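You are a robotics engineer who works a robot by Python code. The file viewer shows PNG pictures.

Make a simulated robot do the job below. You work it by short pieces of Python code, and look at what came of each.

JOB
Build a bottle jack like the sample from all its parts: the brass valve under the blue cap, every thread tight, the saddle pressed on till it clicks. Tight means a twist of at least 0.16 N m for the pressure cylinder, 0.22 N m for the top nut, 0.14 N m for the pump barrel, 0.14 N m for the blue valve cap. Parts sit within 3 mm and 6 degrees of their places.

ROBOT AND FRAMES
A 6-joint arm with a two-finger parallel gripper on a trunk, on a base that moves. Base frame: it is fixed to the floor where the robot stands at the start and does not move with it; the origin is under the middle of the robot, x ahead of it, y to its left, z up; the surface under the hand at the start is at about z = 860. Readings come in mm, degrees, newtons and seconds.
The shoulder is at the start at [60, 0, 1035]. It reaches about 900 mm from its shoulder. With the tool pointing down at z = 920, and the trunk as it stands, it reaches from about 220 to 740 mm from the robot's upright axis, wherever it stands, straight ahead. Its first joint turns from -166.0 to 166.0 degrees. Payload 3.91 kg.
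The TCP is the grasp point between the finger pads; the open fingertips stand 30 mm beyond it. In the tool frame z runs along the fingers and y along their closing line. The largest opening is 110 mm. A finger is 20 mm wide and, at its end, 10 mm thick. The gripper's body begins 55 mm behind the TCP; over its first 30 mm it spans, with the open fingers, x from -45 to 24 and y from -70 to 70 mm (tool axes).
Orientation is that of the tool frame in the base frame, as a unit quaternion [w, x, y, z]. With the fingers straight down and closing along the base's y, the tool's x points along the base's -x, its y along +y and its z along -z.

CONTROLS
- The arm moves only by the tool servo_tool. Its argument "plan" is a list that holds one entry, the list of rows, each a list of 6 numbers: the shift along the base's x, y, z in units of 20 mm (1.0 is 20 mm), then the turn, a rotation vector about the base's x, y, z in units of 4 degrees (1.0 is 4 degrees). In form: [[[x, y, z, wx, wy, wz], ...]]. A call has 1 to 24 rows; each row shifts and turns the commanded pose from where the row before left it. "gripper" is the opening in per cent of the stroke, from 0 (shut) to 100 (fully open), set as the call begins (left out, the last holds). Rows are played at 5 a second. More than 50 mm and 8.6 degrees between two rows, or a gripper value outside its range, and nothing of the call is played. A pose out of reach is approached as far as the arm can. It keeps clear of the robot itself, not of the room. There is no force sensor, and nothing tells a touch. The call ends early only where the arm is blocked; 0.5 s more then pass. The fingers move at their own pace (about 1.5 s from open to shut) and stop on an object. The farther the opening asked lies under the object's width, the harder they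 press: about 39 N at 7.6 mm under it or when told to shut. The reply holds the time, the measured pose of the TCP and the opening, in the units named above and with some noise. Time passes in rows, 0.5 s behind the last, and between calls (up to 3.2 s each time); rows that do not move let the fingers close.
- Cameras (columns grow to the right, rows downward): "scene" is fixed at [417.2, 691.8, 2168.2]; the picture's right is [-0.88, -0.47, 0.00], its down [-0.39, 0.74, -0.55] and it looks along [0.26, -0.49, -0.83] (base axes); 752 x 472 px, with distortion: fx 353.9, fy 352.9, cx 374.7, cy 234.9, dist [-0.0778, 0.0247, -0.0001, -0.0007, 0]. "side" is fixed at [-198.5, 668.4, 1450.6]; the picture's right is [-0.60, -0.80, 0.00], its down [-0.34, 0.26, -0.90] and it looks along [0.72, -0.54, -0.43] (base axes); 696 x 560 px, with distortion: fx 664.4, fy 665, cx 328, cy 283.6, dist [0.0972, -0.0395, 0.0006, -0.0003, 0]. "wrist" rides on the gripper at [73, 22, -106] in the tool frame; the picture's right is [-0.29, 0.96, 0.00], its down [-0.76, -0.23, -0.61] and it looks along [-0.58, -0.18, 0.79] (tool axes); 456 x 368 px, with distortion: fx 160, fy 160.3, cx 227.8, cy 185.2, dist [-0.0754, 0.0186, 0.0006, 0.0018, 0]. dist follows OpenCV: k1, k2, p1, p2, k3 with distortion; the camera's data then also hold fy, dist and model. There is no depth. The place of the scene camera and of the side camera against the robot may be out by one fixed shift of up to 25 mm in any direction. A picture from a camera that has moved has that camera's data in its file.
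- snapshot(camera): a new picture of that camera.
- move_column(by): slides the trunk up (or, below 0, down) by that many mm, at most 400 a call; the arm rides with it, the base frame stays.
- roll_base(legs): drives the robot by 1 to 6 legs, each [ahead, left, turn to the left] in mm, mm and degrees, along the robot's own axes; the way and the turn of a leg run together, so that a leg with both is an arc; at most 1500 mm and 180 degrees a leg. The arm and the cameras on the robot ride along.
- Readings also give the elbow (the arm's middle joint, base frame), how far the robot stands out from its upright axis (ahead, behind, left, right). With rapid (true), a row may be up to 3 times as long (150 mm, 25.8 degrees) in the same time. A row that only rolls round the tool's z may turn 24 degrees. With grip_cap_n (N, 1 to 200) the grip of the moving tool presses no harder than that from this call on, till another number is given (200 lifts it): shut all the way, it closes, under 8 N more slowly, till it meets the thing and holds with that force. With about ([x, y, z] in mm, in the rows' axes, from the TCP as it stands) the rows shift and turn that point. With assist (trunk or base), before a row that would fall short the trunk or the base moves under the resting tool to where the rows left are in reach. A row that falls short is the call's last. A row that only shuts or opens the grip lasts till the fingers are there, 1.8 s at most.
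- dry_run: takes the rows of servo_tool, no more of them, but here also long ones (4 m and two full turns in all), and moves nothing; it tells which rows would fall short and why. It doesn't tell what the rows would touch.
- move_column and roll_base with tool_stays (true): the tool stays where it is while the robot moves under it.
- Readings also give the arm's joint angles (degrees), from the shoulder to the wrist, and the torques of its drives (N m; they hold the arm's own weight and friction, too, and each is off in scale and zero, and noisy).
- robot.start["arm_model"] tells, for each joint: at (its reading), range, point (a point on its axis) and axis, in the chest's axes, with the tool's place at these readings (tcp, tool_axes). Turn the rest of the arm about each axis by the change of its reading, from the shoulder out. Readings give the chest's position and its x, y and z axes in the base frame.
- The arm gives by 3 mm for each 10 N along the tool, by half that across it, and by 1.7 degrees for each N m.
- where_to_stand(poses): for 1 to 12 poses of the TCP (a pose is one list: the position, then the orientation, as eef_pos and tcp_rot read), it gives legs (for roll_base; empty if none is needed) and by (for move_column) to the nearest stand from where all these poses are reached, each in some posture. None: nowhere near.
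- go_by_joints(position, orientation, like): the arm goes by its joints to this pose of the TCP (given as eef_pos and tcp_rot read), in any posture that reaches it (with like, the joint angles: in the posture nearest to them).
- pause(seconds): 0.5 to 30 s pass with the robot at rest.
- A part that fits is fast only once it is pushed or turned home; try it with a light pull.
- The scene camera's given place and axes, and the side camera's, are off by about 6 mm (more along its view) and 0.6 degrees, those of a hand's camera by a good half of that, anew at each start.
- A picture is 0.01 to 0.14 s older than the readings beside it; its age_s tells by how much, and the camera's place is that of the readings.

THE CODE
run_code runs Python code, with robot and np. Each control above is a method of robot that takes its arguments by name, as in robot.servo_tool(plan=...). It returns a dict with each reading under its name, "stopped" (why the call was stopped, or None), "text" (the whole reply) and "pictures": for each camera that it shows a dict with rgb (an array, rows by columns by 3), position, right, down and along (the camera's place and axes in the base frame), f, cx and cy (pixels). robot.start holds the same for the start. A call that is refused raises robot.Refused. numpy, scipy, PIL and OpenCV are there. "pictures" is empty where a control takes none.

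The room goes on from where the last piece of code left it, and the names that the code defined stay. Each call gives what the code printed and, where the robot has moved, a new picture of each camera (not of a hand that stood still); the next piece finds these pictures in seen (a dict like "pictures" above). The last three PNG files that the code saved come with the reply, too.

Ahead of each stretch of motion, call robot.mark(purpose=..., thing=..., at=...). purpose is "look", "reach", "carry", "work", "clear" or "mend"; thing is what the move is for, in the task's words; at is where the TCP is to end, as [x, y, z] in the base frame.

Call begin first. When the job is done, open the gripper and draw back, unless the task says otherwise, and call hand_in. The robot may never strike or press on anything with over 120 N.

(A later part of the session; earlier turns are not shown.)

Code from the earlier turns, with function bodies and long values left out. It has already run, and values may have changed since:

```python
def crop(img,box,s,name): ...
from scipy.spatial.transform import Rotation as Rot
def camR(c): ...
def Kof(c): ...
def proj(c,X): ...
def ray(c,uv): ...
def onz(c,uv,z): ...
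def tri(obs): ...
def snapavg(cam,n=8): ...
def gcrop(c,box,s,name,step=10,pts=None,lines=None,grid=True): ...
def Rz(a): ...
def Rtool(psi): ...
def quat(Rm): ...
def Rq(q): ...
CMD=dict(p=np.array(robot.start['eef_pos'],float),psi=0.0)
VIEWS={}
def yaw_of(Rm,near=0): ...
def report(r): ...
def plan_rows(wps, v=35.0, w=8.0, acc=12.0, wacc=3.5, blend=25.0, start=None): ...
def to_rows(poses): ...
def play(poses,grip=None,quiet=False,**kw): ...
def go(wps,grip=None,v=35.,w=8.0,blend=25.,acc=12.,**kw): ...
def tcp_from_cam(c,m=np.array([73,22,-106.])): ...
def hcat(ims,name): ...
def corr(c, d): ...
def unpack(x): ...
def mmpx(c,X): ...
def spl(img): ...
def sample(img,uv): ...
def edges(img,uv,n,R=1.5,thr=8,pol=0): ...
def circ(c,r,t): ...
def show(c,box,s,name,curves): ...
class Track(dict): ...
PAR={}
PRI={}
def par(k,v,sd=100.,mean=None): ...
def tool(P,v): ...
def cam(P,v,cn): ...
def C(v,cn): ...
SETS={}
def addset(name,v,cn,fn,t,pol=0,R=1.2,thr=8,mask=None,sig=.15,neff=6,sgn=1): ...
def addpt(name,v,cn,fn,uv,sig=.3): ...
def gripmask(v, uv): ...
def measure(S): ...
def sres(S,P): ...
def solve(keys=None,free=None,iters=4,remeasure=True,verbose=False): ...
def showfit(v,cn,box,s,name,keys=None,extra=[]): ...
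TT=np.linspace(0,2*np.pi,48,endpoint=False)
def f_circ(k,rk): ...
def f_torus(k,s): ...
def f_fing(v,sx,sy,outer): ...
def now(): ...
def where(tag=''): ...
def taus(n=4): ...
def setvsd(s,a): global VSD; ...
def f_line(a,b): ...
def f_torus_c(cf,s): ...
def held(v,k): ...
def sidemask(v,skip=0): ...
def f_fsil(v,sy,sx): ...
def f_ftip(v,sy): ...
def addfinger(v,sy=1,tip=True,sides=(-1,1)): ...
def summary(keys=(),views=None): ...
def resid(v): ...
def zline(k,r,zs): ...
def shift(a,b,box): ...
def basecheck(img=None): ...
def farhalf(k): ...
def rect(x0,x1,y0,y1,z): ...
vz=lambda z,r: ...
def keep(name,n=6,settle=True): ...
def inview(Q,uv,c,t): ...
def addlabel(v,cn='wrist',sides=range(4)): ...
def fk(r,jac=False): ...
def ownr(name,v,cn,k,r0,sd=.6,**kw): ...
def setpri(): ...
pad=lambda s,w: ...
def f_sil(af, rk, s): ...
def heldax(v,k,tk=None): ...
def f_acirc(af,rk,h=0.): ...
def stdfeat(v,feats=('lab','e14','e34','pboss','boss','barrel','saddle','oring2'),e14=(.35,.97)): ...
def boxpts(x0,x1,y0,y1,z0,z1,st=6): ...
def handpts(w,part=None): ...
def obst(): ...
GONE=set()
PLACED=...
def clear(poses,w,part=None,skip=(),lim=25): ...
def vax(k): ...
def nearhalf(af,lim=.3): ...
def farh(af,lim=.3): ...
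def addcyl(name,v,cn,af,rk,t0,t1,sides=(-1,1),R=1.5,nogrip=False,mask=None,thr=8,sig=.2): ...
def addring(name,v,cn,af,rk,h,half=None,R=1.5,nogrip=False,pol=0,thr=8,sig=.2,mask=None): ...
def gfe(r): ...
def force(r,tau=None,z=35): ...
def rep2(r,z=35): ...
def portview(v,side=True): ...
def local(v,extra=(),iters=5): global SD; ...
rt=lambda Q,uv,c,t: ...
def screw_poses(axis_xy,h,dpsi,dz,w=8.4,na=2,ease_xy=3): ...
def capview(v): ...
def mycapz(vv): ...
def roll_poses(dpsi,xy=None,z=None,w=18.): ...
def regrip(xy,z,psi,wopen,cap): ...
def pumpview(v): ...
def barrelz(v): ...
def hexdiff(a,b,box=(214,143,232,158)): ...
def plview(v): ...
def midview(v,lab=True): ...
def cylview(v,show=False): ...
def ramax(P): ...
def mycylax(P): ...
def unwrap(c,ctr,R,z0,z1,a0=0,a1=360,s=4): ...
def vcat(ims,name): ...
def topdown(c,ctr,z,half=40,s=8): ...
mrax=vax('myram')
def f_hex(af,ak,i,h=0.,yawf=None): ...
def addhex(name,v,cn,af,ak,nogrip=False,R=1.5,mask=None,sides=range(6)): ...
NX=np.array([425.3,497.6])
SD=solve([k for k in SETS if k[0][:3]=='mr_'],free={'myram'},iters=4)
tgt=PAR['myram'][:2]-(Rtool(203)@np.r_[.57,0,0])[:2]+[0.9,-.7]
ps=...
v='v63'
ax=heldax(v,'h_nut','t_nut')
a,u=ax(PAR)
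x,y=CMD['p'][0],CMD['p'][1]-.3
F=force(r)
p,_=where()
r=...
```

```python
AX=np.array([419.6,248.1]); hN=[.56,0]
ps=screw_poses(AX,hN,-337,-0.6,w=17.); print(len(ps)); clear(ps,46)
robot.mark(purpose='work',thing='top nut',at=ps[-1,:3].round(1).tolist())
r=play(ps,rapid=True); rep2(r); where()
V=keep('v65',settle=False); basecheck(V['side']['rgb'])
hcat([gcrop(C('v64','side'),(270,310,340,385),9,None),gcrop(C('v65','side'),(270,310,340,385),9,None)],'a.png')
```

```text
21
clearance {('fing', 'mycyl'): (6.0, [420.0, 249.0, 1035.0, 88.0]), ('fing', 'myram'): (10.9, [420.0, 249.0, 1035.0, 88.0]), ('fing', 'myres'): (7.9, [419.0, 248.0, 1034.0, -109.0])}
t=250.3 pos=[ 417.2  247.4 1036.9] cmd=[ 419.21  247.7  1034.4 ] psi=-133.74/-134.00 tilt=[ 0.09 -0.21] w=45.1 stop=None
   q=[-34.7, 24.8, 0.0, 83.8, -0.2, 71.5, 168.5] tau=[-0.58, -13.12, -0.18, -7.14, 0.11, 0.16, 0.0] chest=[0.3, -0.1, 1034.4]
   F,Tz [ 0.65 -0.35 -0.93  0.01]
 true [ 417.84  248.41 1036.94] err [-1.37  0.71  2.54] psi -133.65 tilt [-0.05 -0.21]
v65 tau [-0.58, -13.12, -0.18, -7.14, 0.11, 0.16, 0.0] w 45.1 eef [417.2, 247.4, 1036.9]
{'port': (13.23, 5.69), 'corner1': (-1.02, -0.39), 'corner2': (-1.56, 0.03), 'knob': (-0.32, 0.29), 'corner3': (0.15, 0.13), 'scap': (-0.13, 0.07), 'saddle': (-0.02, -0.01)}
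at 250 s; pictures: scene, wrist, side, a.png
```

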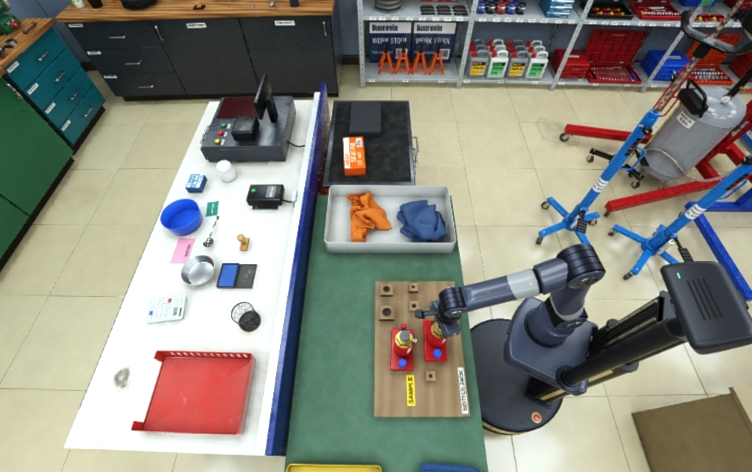

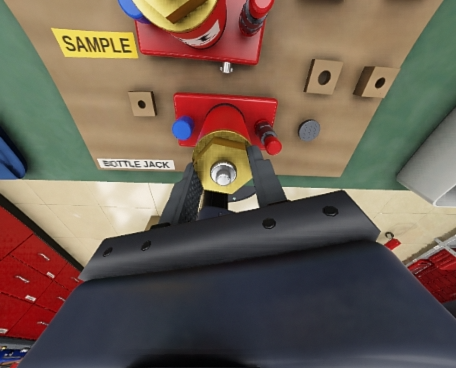

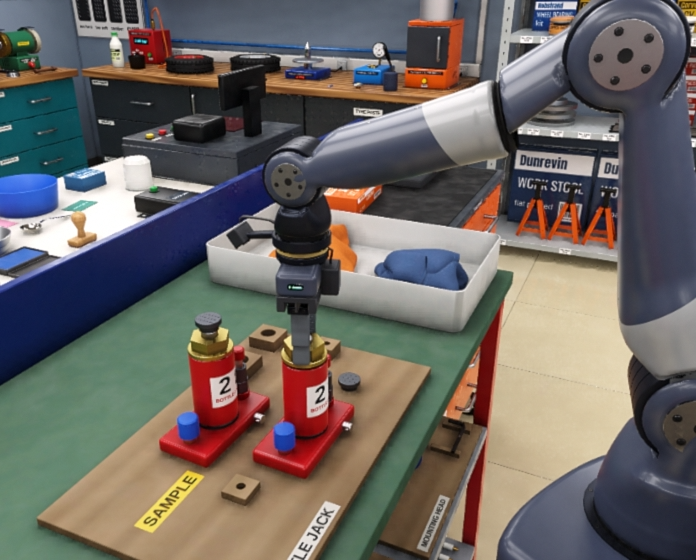

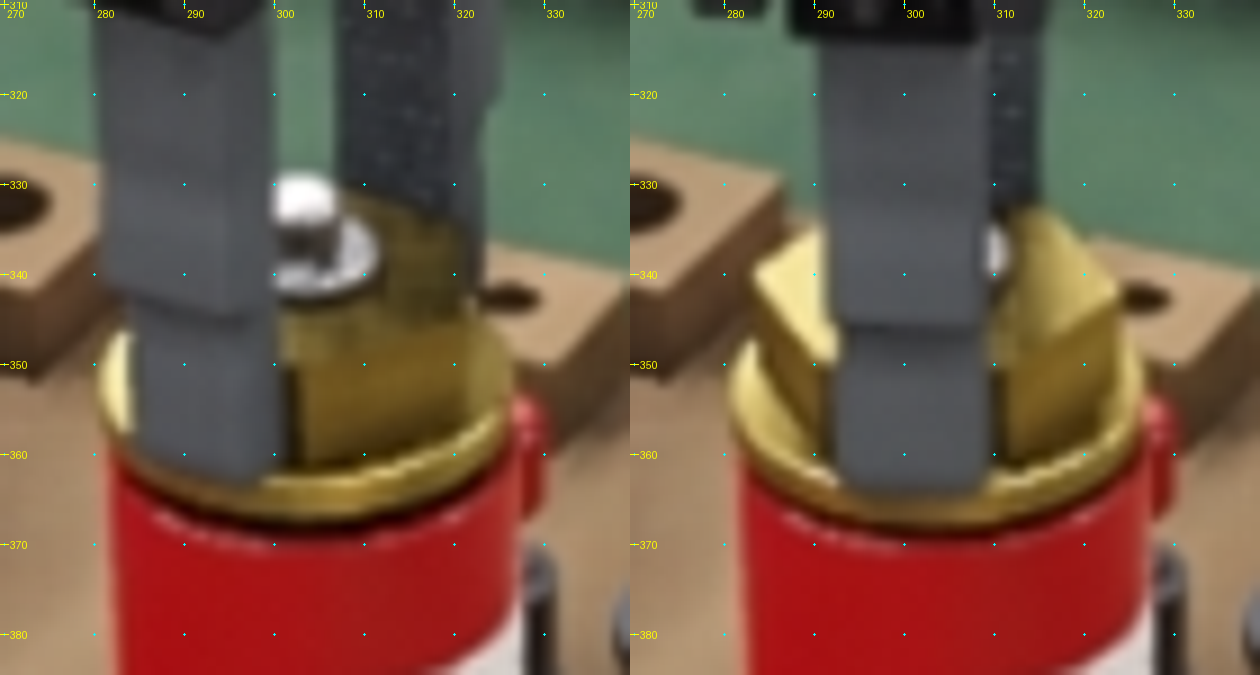

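```python
def regrip2(xy,z,psi,wopen,cap):
    p=np.r_[xy,z]; a=CMD['psi']; n=int(np.ceil(abs(psi-a)/23.))+1
    k=np.arange(n); sp=np.minimum(1,np.minimum((k+1)/2,(n-k)/2)); s=np.cumsum(sp)/sp.sum()
    assert abs(psi-a)*np.diff(np.r_[0,s]).max()<24
    ps=np.vstack([[np.r_[(2*CMD['p']+p)/3,a]],[np.r_[(CMD['p']+2*p)/3,a]],[np.r_[p,a]],np.c_[np.tile(p,(n,1)),a+(psi-a)*s]])
    r=play(ps,grip=wopen,quiet=True)
    if r['stopped']: return r
    return play([np.r_[p,psi]],grip=0,grip_cap_n=cap)
XN=np.array([419.6,247.9])
robot.mark(purpose='work',thing='top nut',at=[419.6,247.9,1033.8])
r=regrip2(XN,1035.8,166,64,30); rep2(r)
if not r['stopped'] and r['gripper_width']<46.5:
    r=play(roll_poses(-300,z=1033.8,w=20.)); rep2(r); where()
    V=keep('v66',settle=False); basecheck(V['side']['rgb'])
    hcat([gcrop(C('v65','side'),(270,310,340,385),9,None),gcrop(C('v66','side'),(270,310,340,385),9,None)],'a.png')
```

```text
t=255.7 pos=[ 417.8  248.1 1036.8] cmd=[ 419.6  247.9 1035.8] psi=165.99/166.00 tilt=[-0.14 -0.21] w=45.1 stop=None
   q=[-34.7, 24.9, 0.0, 83.5, 0.0, 71.8, -131.3] tau=[0.16, -13.05, -0.19, -7.11, -0.24, 0.14, -0.01] chest=[0.2, 0.1, 1034.4]
   F,Tz [-0.3   0.89 -0.68  0.01]
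t=259.5 pos=[ 417.6  248.5 1036.8] cmd=[ 419.6  247.9 1033.8] psi=-133.84/-134.00 tilt=[-0.02 -0.26] w=45.1 stop=None
   q=[-34.8, 24.8, 0.0, 83.8, -0.2, 71.3, 168.7] tau=[-0.97, -11.58, 0.24, -6.22, 0.3, 0.07, 0.04] chest=[0.2, -0.1, 1034.5]
   F,Tz [ 0.8  -1.23  2.58  0.05]
 true [ 418.27  248.85 1036.31] err [-1.33  0.95  2.51] psi -133.76 tilt [ 0.06 -0.21]
v66 tau [-0.97, -11.58, 0.24, -6.22, 0.3, 0.07, 0.04] w 45.1 eef [417.6, 248.5, 1036.8]
{'port': (13.2, 5.6), 'corner1': (-1.01, -0.38), 'corner2': (-1.53, 0.09), 'knob': (-0.3, 0.31), 'corner3': (0.16, 0.13), 'scap': (-0.14, 0.06), 'saddle': (-0.04, 0.0)}
at 259 s; pictures: scene, wrist, side, a.png
```

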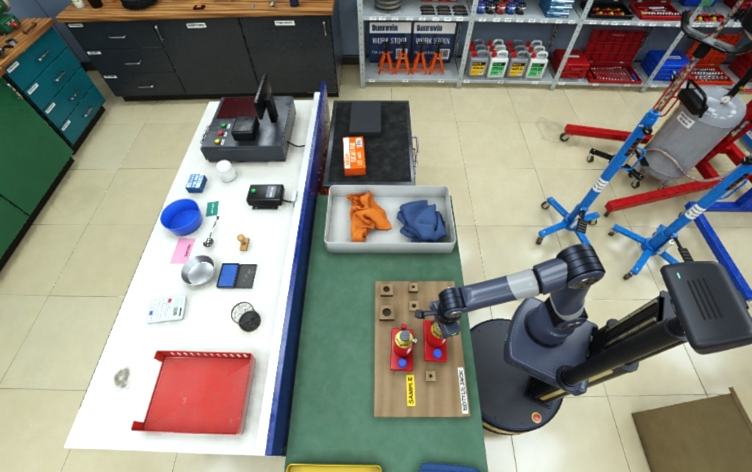

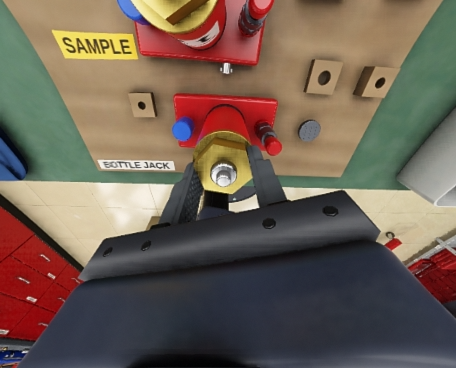

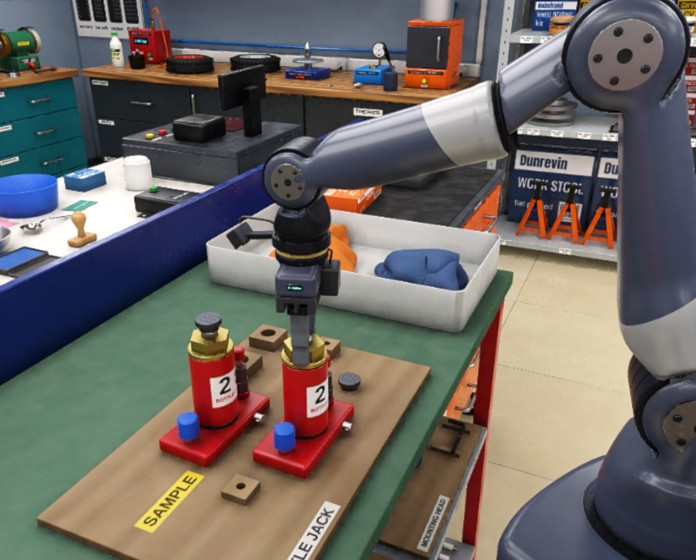

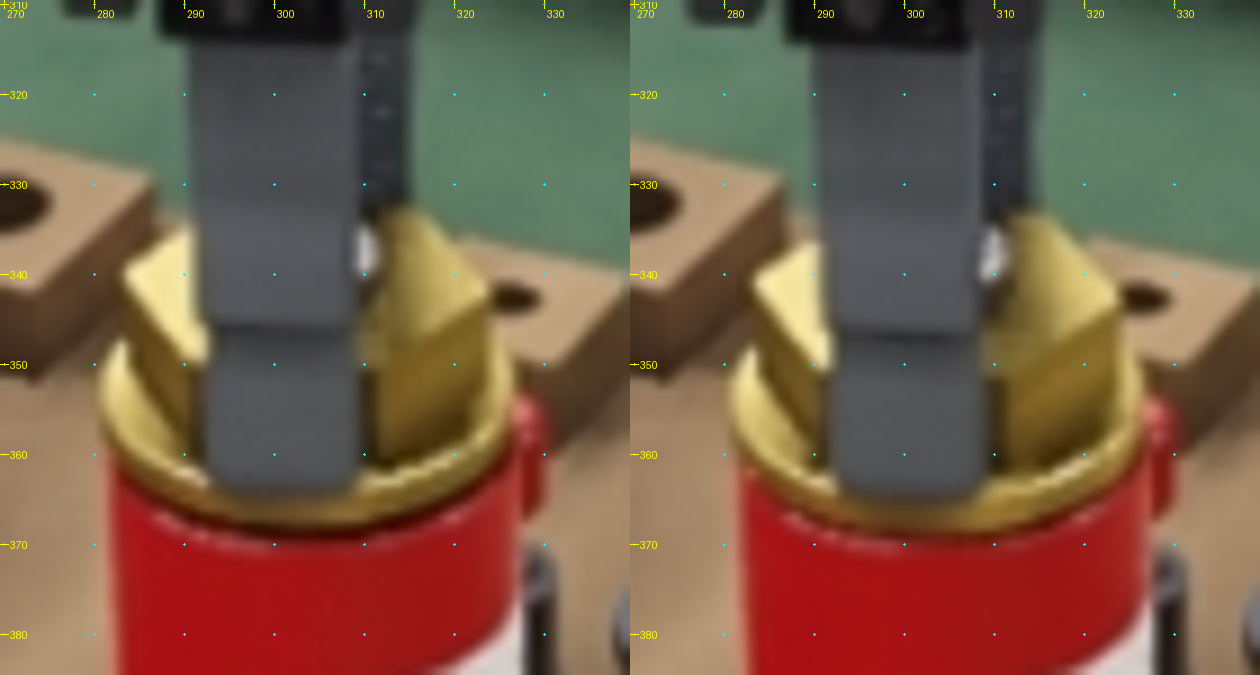

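```python
robot.mark(purpose='work',thing='top nut',at=[419.6,247.9,1032.5])
r=regrip2(XN,1034.6,166,64,26); rep2(r)
if not r['stopped'] and r['gripper_width']<46.5:
    r=play(roll_poses(-220,z=1032.8,w=20.)); F=force(r); print(F)
    if not r['stopped'] and F[3]<.1:
        r=play(roll_poses(-80,z=1032.5,w=18.)); rep2(r); where()
    V=keep('v67',settle=False); basecheck(V['side']['rgb'])
    hcat([gcrop(C('v66','side'),(270,320,340,425),7,None),gcrop(C('v67','side'),(270,320,340,425),7,None)],'a.png')
```

```text
t=264.9 pos=[ 417.6  248.8 1036.6] cmd=[ 419.6  247.9 1034.6] psi=166.11/166.00 tilt=[-0.13 -0.1 ] w=45.3 stop=None
   q=[-34.7, 24.9, 0.0, 83.6, 0.0, 71.7, -131.6] tau=[-0.04, -13.63, 0.2, -6.79, -0.29, -0.14, 0.01] chest=[0.2, 0.2, 1034.4]
   F,Tz [-1.17  0.42 -0.3   0.02]
t=267.9 pos=[ 418.1  248.8 1036.4] cmd=[ 419.6  247.9 1032.8] psi=-54.16/-54.00 tilt=[ 0.26 -0.  ] w=45.2 stop=None
   q=[-34.6, 24.8, 0.0, 83.9, -0.1, 71.0, 88.7] tau=[-1.16, -11.9, 0.08, -5.65, 0.52, 0.1, 0.01] chest=[0.3, -0.2, 1034.4]
[ 1.51 -1.84  2.9   0.03]
t=269.4 pos=[ 418.2  248.  1036.1] cmd=[ 419.6  247.9 1032.5] psi=-133.74/-134.00 tilt=[ 0.2  -0.17] w=45.2 stop=None
   q=[-34.8, 24.8, 0.0, 83.9, -0.2, 71.2, 168.7] tau=[-1.46, -11.47, 0.21, -5.88, 0.39, 0.08, 0.07] chest=[0.3, -0.2, 1034.4]
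   F,Tz [ 1.16 -1.6   3.16  0.08]
 true [ 418.22  248.15 1034.24] err [-1.38  0.25  1.74] psi -133.76 tilt [ 0.09 -0.15]
v67 tau [-1.46, -11.47, 0.21, -5.88, 0.39, 0.08, 0.07] w 45.2 eef [418.2, 248.0, 1036.1]
{'port': (13.29, 5.68), 'corner1': (-1.02, -0.4), 'corner2': (-1.49, 0.1), 'knob': (-0.27, 0.33), 'corner3': (0.19, 0.16), 'scap': (-0.14, 0.08), 'saddle': (-0.02, 0.01)}
at 269 s; pictures: scene, wrist, side, a.png
```

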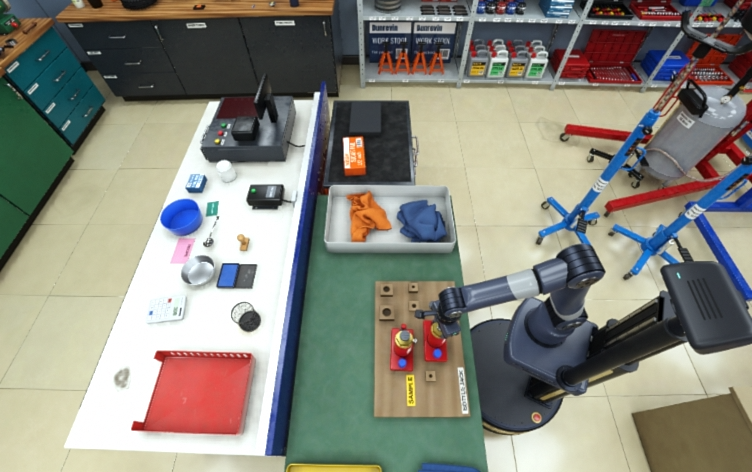

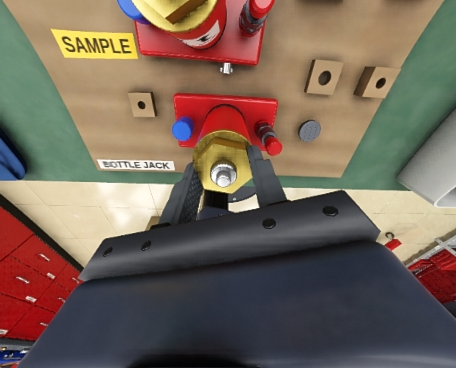

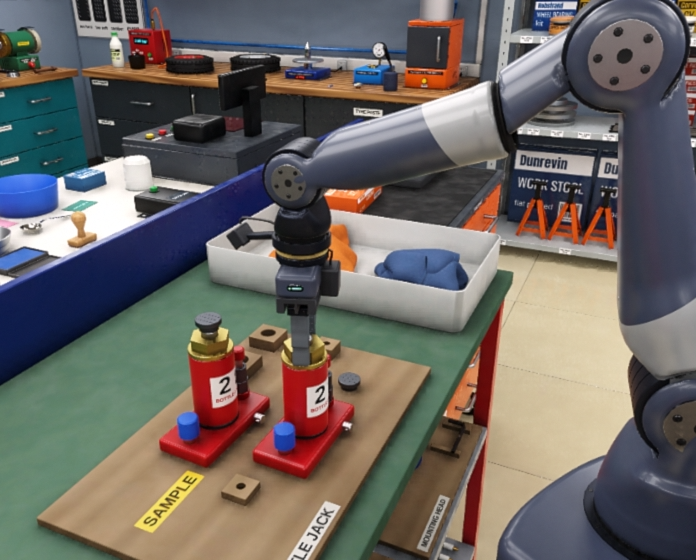

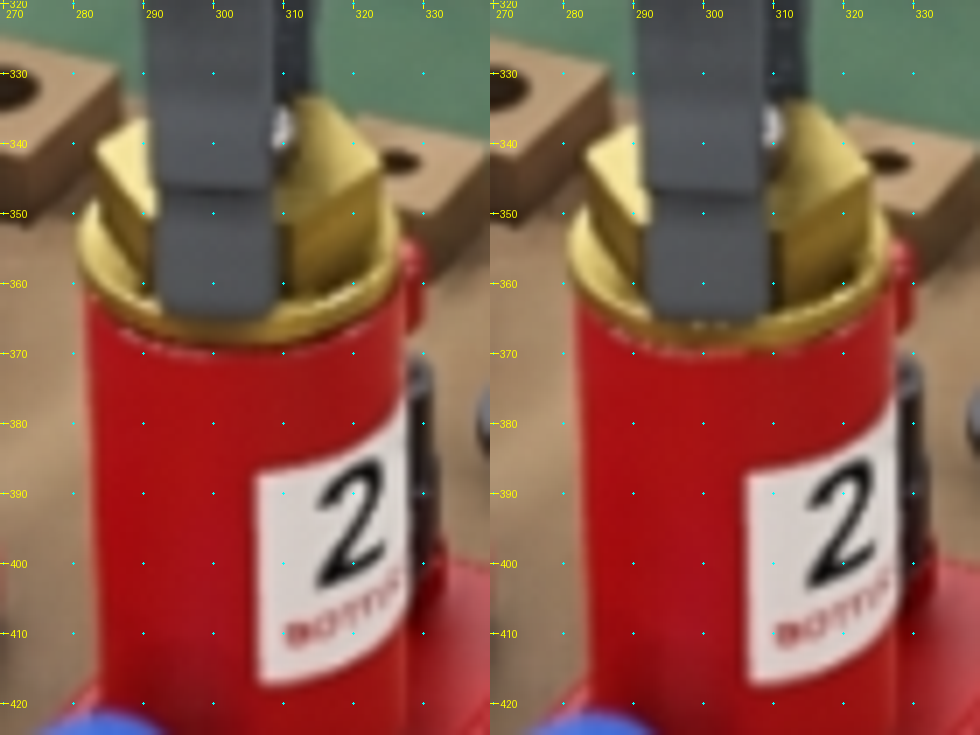

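```python
robot.mark(purpose='work',thing='top nut',at=[419.6,247.9,1031])
r=regrip2(XN,1033.5,106,64,30); rep2(r)
tot=937
if not r['stopped'] and r['gripper_width']<46.5:
    for d,z in[(75,1031.5),(30,1031.2),(20,1031),(15,1031),(15,1031),(15,1031)]:
        r=play(roll_poses(-d,z=z if abs(z-CMD['p'][2])>.5 else None,w=15.),quiet=True); F=force(r); tot+=d
        lag=yaw_of(Rot.from_quat(np.roll(r['tcp_rot'],-1)).as_matrix(),CMD['psi'])-CMD['psi']
        print(tot,CMD['psi'],F,r['joint torques'][6],round(lag,2),r['gripper_width'],r['eef_pos'])
        if r['stopped'] or F[3]>.13: break
V=keep('v68',settle=False); basecheck(V['side']['rgb'])
hcat([gcrop(C('v67','side'),(270,320,340,425),7,None),gcrop(C('v68','side'),(270,320,340,425),7,None)],'a.png')
```

```text
t=274.2 pos=[ 418.7  248.2 1035.9] cmd=[ 419.6  247.9 1033.5] psi=106.26/106.00 tilt=[-0.09  0.07] w=45.2 stop=None
   q=[-34.5, 24.9, 0.0, 83.9, 0.2, 71.2, -71.8] tau=[0.59, -13.5, 0.13, -7.12, -0.16, 0.04, -0.05] chest=[0.2, 0.1, 1034.4]
   F,Tz [-0.51  0.59 -1.1  -0.02]
1012 31.0 [-0.79  1.06  3.81  0.04] 0.03 0.21 45.2 [418.7, 248.2, 1035.6]
1042 1.0 [-0.56  0.97  4.1   0.03] 0.01 0.15 45.2 [418.0, 248.5, 1035.4]
1062 -19.0 [-0.51  0.97  4.41  0.02] 0.0 0.13 45.2 [417.9, 248.5, 1035.3]
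1077 -34.0 [-0.3   0.68  3.85  0.09] 0.06 0.39 45.2 [417.9, 248.4, 1035.2]
1092 -49.0 [ 1.28 -0.57  4.56  0.35] 0.33 0.33 45.2 [417.9, 248.5, 1035.2]
v68 tau [-0.42, -10.38, 0.05, -5.58, 0.35, 0.28, 0.33] w 45.2 eef [417.9, 248.5, 1035.2]
{'port': (13.28, 5.64), 'corner1': (-1.01, -0.4), 'corner2': (-1.52, 0.1), 'knob': (-0.27, 0.31), 'corner3': (0.21, 0.15), 'scap': (-0.14, 0.06), 'saddle': (-0.0, 0.0)}
at 279 s; pictures: scene, wrist, side, a.png
```

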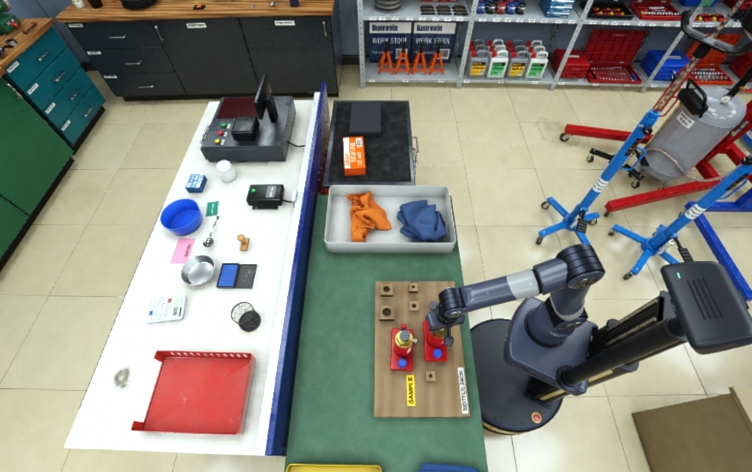

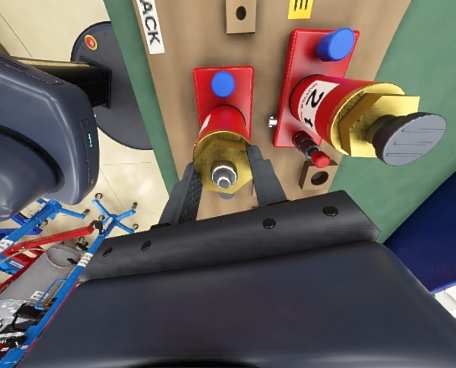

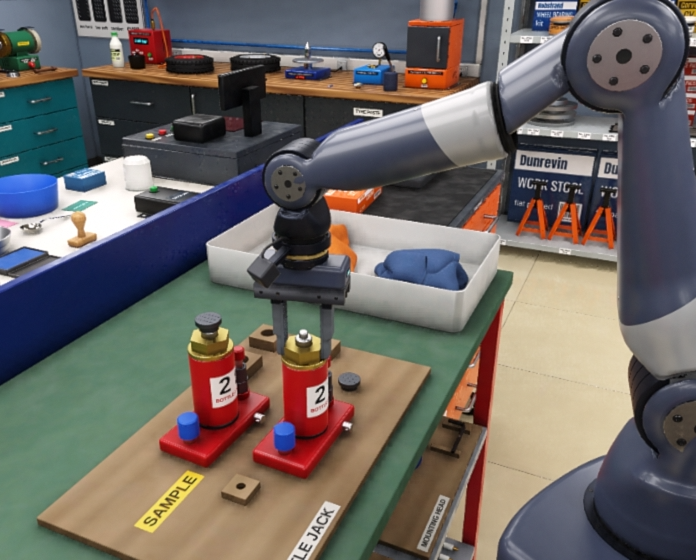

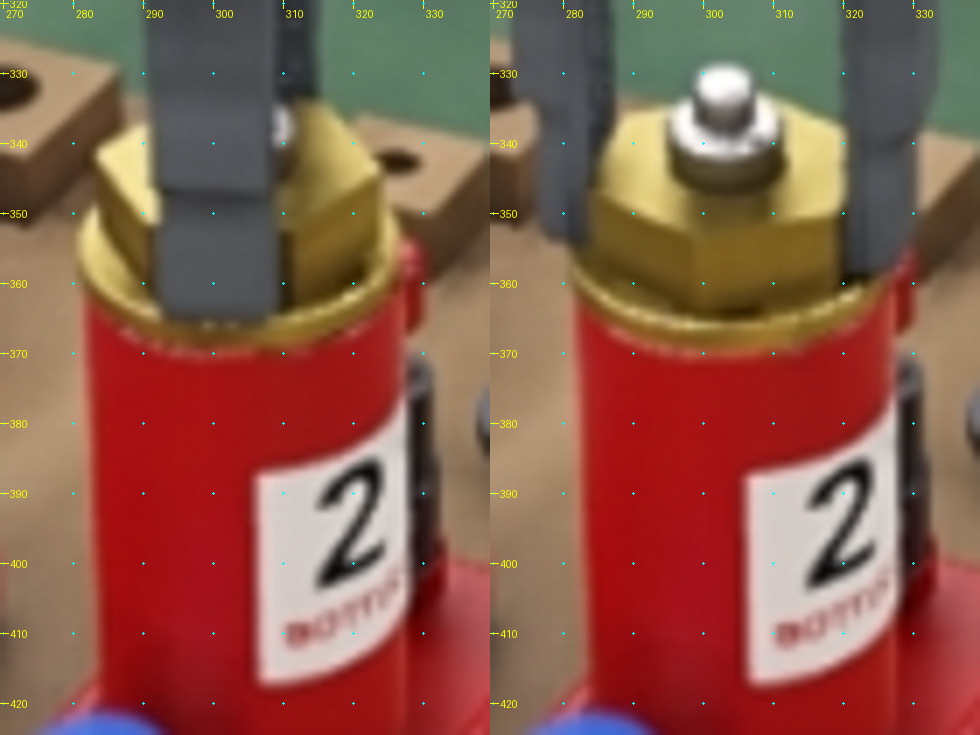

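```python
r=play([np.r_[CMD['p'],-52.],np.r_[CMD['p'],-55.]]); rep2(r); where()
V=keep('v69',settle=False); basecheck(V['side']['rgb'])
hcat([gcrop(C('v68','side'),(270,320,340,425),7,None),gcrop(C('v69','side'),(270,320,340,425),7,None)],'a.png')
hcat([gcrop(C('v69','side'),(330,365,370,400),14,None),gcrop(C('v69','side'),(188,305,228,345),14,None)],'b.png')
```

```text
t=279.8 pos=[ 417.9  248.5 1035.2] cmd=[ 419.6  247.9 1031.5] psi=-54.26/-55.00 tilt=[ 0.1  -0.05] w=45.2 stop=None
   q=[-34.8, 25.0, 0.0, 83.9, -0.2, 71.0, 89.1] tau=[-0.55, -10.84, 0.09, -5.89, 0.45, 0.3, 0.35] chest=[0.1, -0.2, 1034.5]
   F,Tz [ 1.58 -0.85  3.48  0.37]
 true [ 419.28  248.74 1033.59] err [-0.32  0.84  2.09] psi -54.14 tilt [ 0.15 -0.14]
v69 tau [-0.55, -10.84, 0.09, -5.89, 0.45, 0.3, 0.35] w 45.2 eef [417.9, 248.5, 1035.2]
{'port': (19.21, 7.54), 'corner1': (-1.02, -0.38), 'corner2': (-1.55, 0.07), 'knob': (-0.28, 0.3), 'corner3': (0.21, 0.17), 'scap': (-0.13, 0.07), 'saddle': (-0.01, 0.01)}
at 280 s; pictures: scene, wrist, side, a.png, b.png
```

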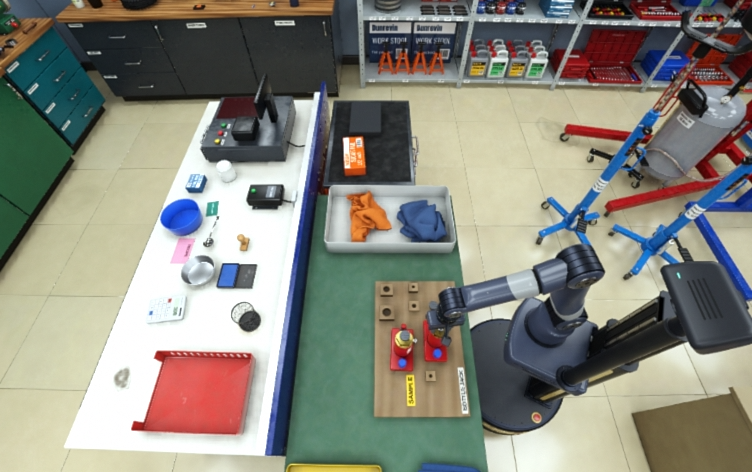

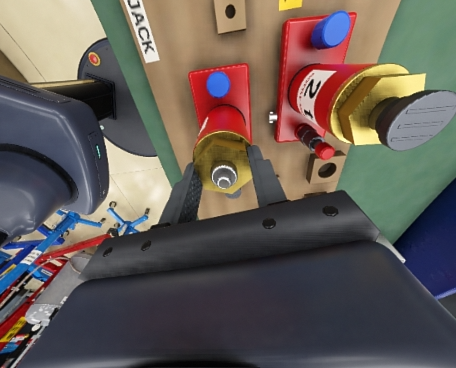

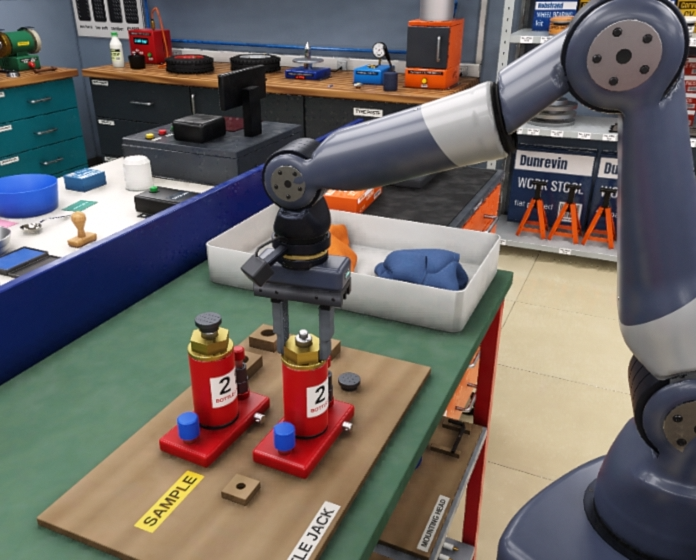

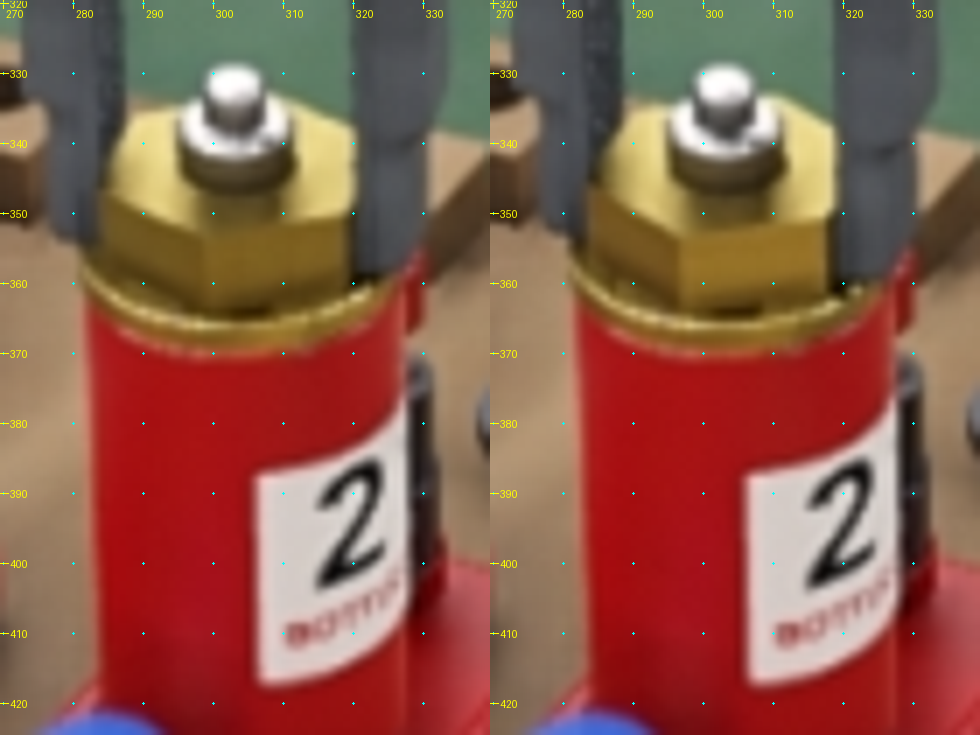

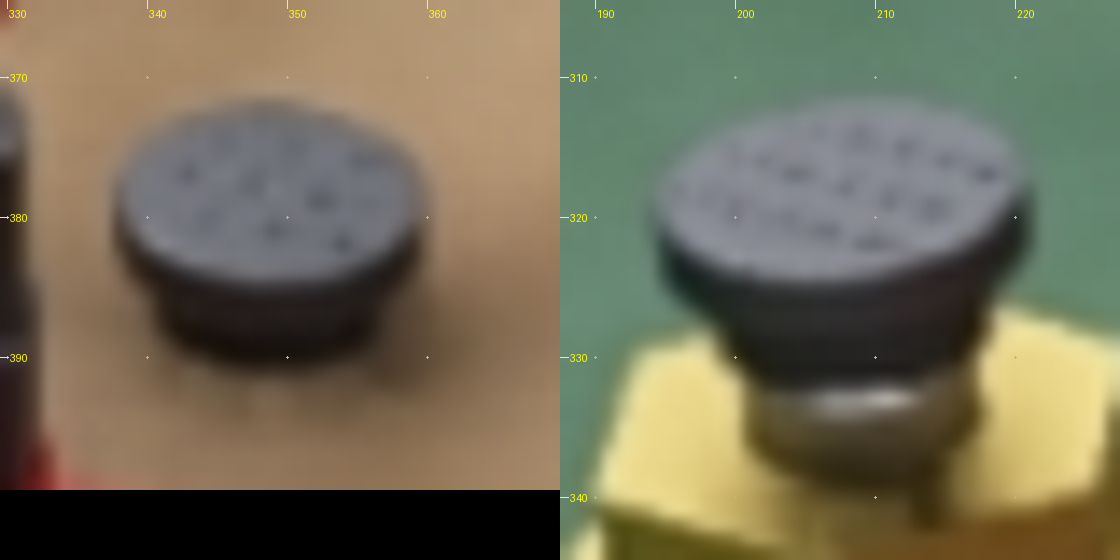

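```python
hcat([topdown(C('v69','wrist'),PAR['s_saddle'],1043.2,half=24,s=8),topdown(C('v63','wrist'),PAR['s_saddle'],1043.2,half=24,s=8),topdown(C('v54','wrist'),PAR['saddle'],885.4,half=24,s=8),topdown(C('v41','wrist'),PAR['saddle'],885.4,half=24,s=8)],'a.png')
c=C('v69','side'); sc=PAR['saddle']; T=np.linspace(0,2*np.pi,60)
L=[proj(c,circ([sc[0],sc[1],z],r,T)) for z,r in[(885.4,17),(879.5,17),(869.8,12)]]
ims=[gcrop(c,(330,365,370,400),14,None,lines=L,grid=False)]
best=sorted(VIEWS,key=lambda v:np.linalg.norm(C(v,'wrist')['position']-sc))[:8]
for v in best:
    c=C(v,'wrist'); print(v,proj(c,sc).round(),np.round(c['position']-sc))
v='v35'; c=C(v,'wrist'); u=proj(c,sc)[0].astype(int)
ims.append(gcrop(c,(u[0]-35,u[1]-35,u[0]+35,u[1]+35),7,None,lines=[proj(c,circ([sc[0],sc[1],z],r,T)) for z,r in[(885.4,17),(879.5,17),(869.8,12)]],grid=False))
hcat(ims,'b.png')
```

```text
v3 [[269. 213.]] [ -35. -127.  115.]
v4 [[269. 214.]] [ -35. -128.  115.]
v38 [[159.  94.]] [-65.   6. 164.]
v6 [[68. 83.]] [-103.   64.  137.]
v34 [[294. 111.]] [ 40.  65. 168.]
v39 [[151. 122.]] [-86.  21. 163.]
v41 [[319.  97.]] [ 43. -79. 165.]
v40 [[151. 126.]] [-89.  25. 164.]
at 280 s; pictures: a.png, b.png
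```

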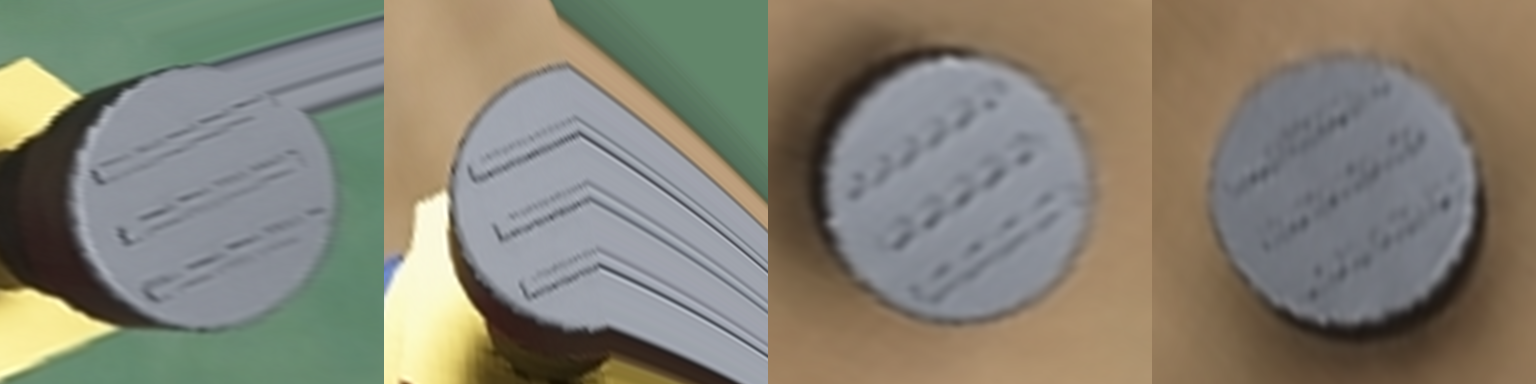

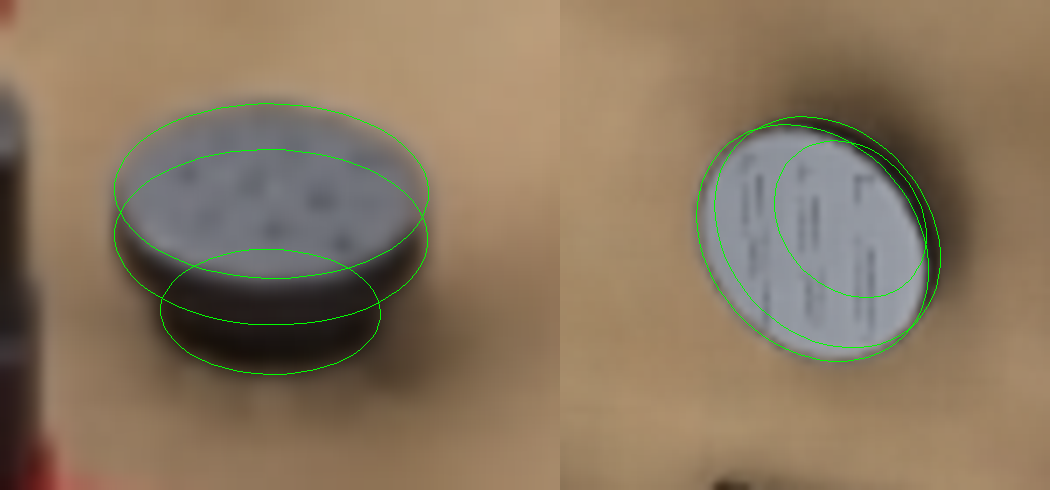

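```python
PLACED['mynut']=(418.6,248.4,27.,1019); PLACED['myres']=(418.6,248.3,30.,1001.5); PLACED.pop('mycyl',None)
SX=np.array([478.5,125.3])
x,y=CMD['p'][:2]
ps1=np.array([[x,y,1033,-54.5],[x,y,1034,-54.5],[x,y,1044,-54.5],[x,y,1058,-55]])
ps2=plan_rows([(440,210,1060,-62),(SX[0],SX[1],1020,-80),(SX[0],SX[1],902.5,-88)],v=34,w=8,blend=25,start=ps1[-1]); print(len(ps2)); clear(np.vstack([ps1,ps2]),50); print(ps2.round(0))
```

```text
10
clearance {('fing', 'myram'): (13.3, [420.0, 248.0, 1058.0, -55.0]), ('fing', 'myres'): (0.0, [420.0, 248.0, 1032.0, -55.0]), ('fing', 'mynut'): (-2.5, [420.0, 248.0, 1044.0, -54.0]), ('fing', 'saddle'): (6.7, [478.0, 125.0, 902.0, -88.0])}
[[ 425.  238. 1059.  -57.]
 [ 435.  219. 1059.  -60.]
 [ 449.  191. 1051.  -66.]
 [ 461.  165. 1039.  -72.]
 [ 472.  139. 1025.  -77.]
 [ 478.  125.  999.  -81.]
 [ 478.  125.  967.  -84.]
 [ 478.  125.  936.  -86.]
 [ 478.  125.  914.  -87.]
 [ 478.  125.  902.  -88.]]
at 280 s; pictures: none, as the robot has not moved
```

```python
robot.mark(purpose='clear',thing='top nut',at=[round(x,1),round(y,1),1058])
r=play(ps1,grip=56,quiet=True)
robot.mark(purpose='reach',thing='saddle',at=[478.5,125.3,902.5])
r=play(ps2,grip=50)
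V=keep('v70')
v='v70'; stdfeat(v,('saddle',)); SETS[('saddle',v,'wrist')]['nogrip']=True; SETS[('saddle',v,'wrist')]['R']=2.5
addset('bhole',v,'wrist',f_circ('bhole','bhole_r'),TT,pol=1,R=2,mask=inview); addset('edge12',v,'wrist',f_line('c1','c2'),np.linspace(.03,.9,30),R=2,mask=inview)
p,Rt=tool(PAR,v); addfinger(v,sy=int(np.sign((C(v,'side')['position']-p)@Rt[:,1])))
local(v); summary([],[v]); p,Rt=tool(PAR,v); print('h',Rt.T@(PAR['saddle']-p)); basecheck(V['side']['rgb'])
hcat([showfit(v,'wrist',(170,115,280,215),6,None),showfit(v,'side',(315,335,385,410),8,None)],'a.png')
```

```text
t=283.5 pos=[477.7 126.1 905.2] cmd=[478.5 125.3 902.5] psi=-87.73/-88.00 tilt=[0.08 0.08] w=50.2 stop=None
   q=[-16.7, 36.5, 0.0, 92.6, 0.0, 50.8, 104.4] tau=[0.16, -14.82, 0.1, -4.55, -0.03, 0.13, -0.03] chest=[0.5, -0.2, 1034.5]
v70 tau [-0.48, -14.89, 0.16, -5.42, -0.01, 0.07, -0.03] w 50.2 eef [477.6, 125.9, 905.4]
v70 fit [477.65 125.63 903.64] fit-cmd [-0.85  0.33  1.14] dpsi 0.44 tilt [ 0.23 -0.17] cam-cmd [-1.39  0.69  0.64] eef-cmd [-0.9  0.6  2.9]
h [ 0.03 -0.09 18.24]
{'port': (19.27, 7.43), 'corner1': (-1.03, -0.41), 'corner2': (-1.55, 0.02), 'knob': (-0.29, 0.49), 'corner3': (0.33, 1.25), 'scap': (-0.13, 0.05), 'saddle': (0.37, 0.16)}
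at 284 s; pictures: scene, wrist, side, a.png
```

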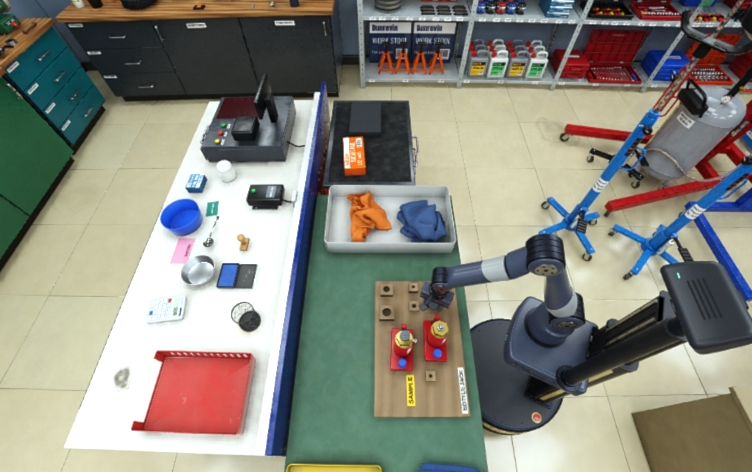

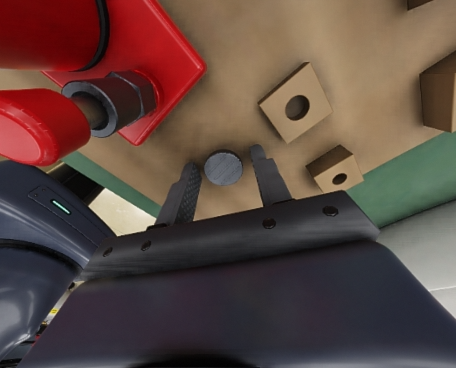

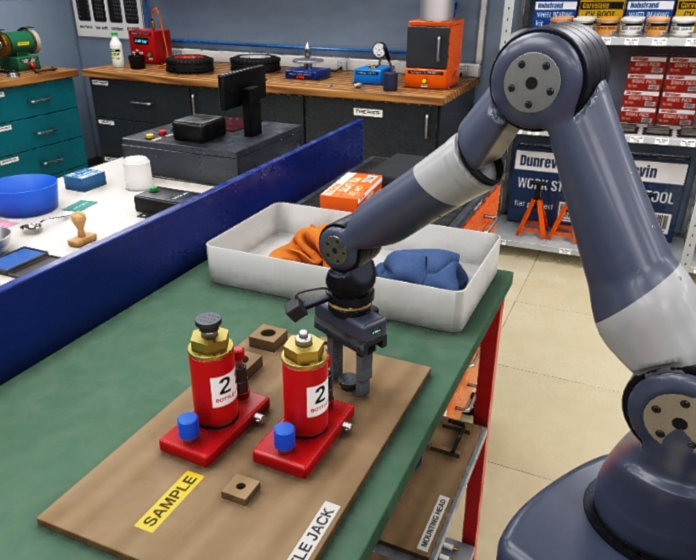

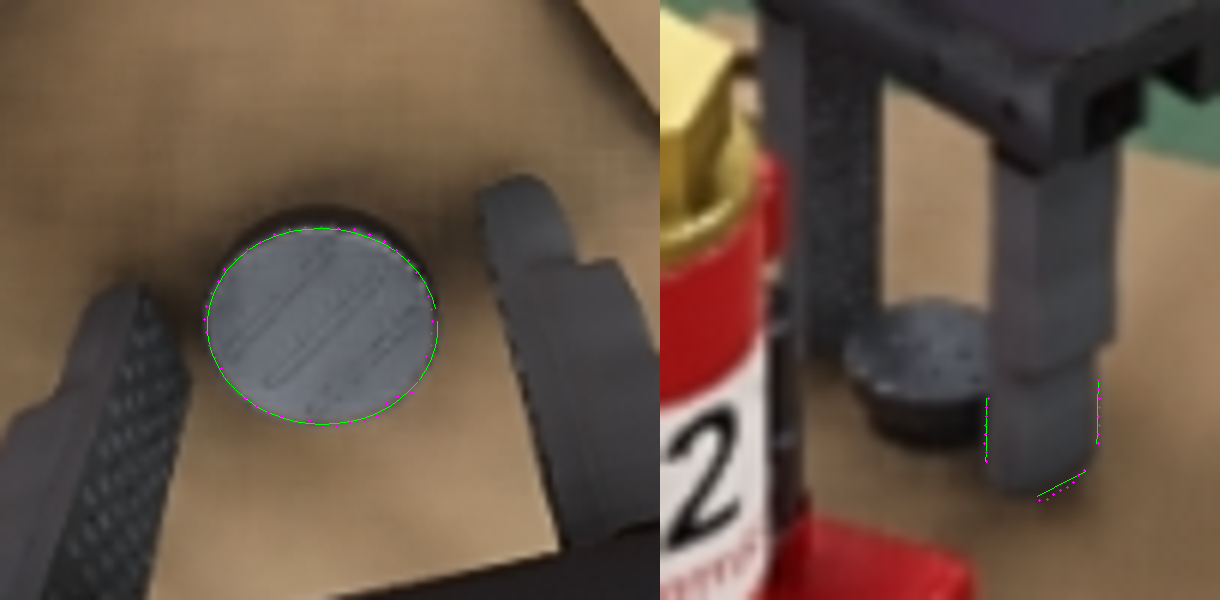

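```python
r=play([np.r_[SX,902.5,-88]],grip=0,grip_cap_n=39)
GONE.add('saddle')
tgt=np.array([419.6,248.0])
robot.mark(purpose='carry',thing='saddle',at=[419.6,248.0,1072])
ps=plan_rows([(SX[0],SX[1],985,-89),(450,185,1085,-92),(tgt[0],tgt[1],1096,-94),(tgt[0],tgt[1],1072,-94)],v=32,w=8,acc=10,blend=20)
print(len(ps)); d=clear(ps,34,part=(17,18,34))
if 32<r['gripper_width']<35.5 and d>2:
    r=play(ps); rep2(r); V=keep('v71')
    hcat([gcrop(C('v71','wrist'),(180,115,270,210),7,None),gcrop(C('v71','side'),(270,295,340,370),9,None)],'a.png')
```

```text
t=284.9 pos=[477.5 125.8 905.5] cmd=[478.5 125.3 902.5] psi=-87.73/-88.00 tilt=[ 0.   -0.16] w=32.6 stop=None
   q=[-16.7, 36.5, 0.0, 92.5, -0.1, 51.0, 104.6] tau=[0.31, -13.79, -0.19, -4.69, 0.06, 0.12, -0.1] chest=[0.4, -0.2, 1034.5]
11
clearance {('part', 'myram'): (5.3, [420.0, 248.0, 1072.0, -94.0]), ('fing', 'myram'): (7.8, [420.0, 248.0, 1072.0, -94.0]), ('part', 'mynut'): (19.0, [420.0, 248.0, 1072.0, -94.0]), ('fing', 'mynut'): (23.0, [420.0, 248.0, 1072.0, -94.0])}
t=287.6 pos=[ 417.1  250.8 1073.2] cmd=[ 419.6  248.  1072. ] psi=-93.97/-94.00 tilt=[-0.01 -0.16] w=32.6 stop=None
   q=[-34.9, 22.9, 0.0, 79.7, -0.1, 77.5, 128.8] tau=[0.18, -12.25, -0.03, -6.82, -0.03, -0.08, -0.09] chest=[0.2, -0.0, 1034.4]
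   F,Tz [-0.54 -0.23  1.25 -0.07]
v71 tau [-0.33, -13.05, 0.0, -7.25, 0.0, 0.03, 0.02] w 32.6 eef [418.8, 249.9, 1075.0]
at 288 s; pictures: scene, wrist, side, a.png
```

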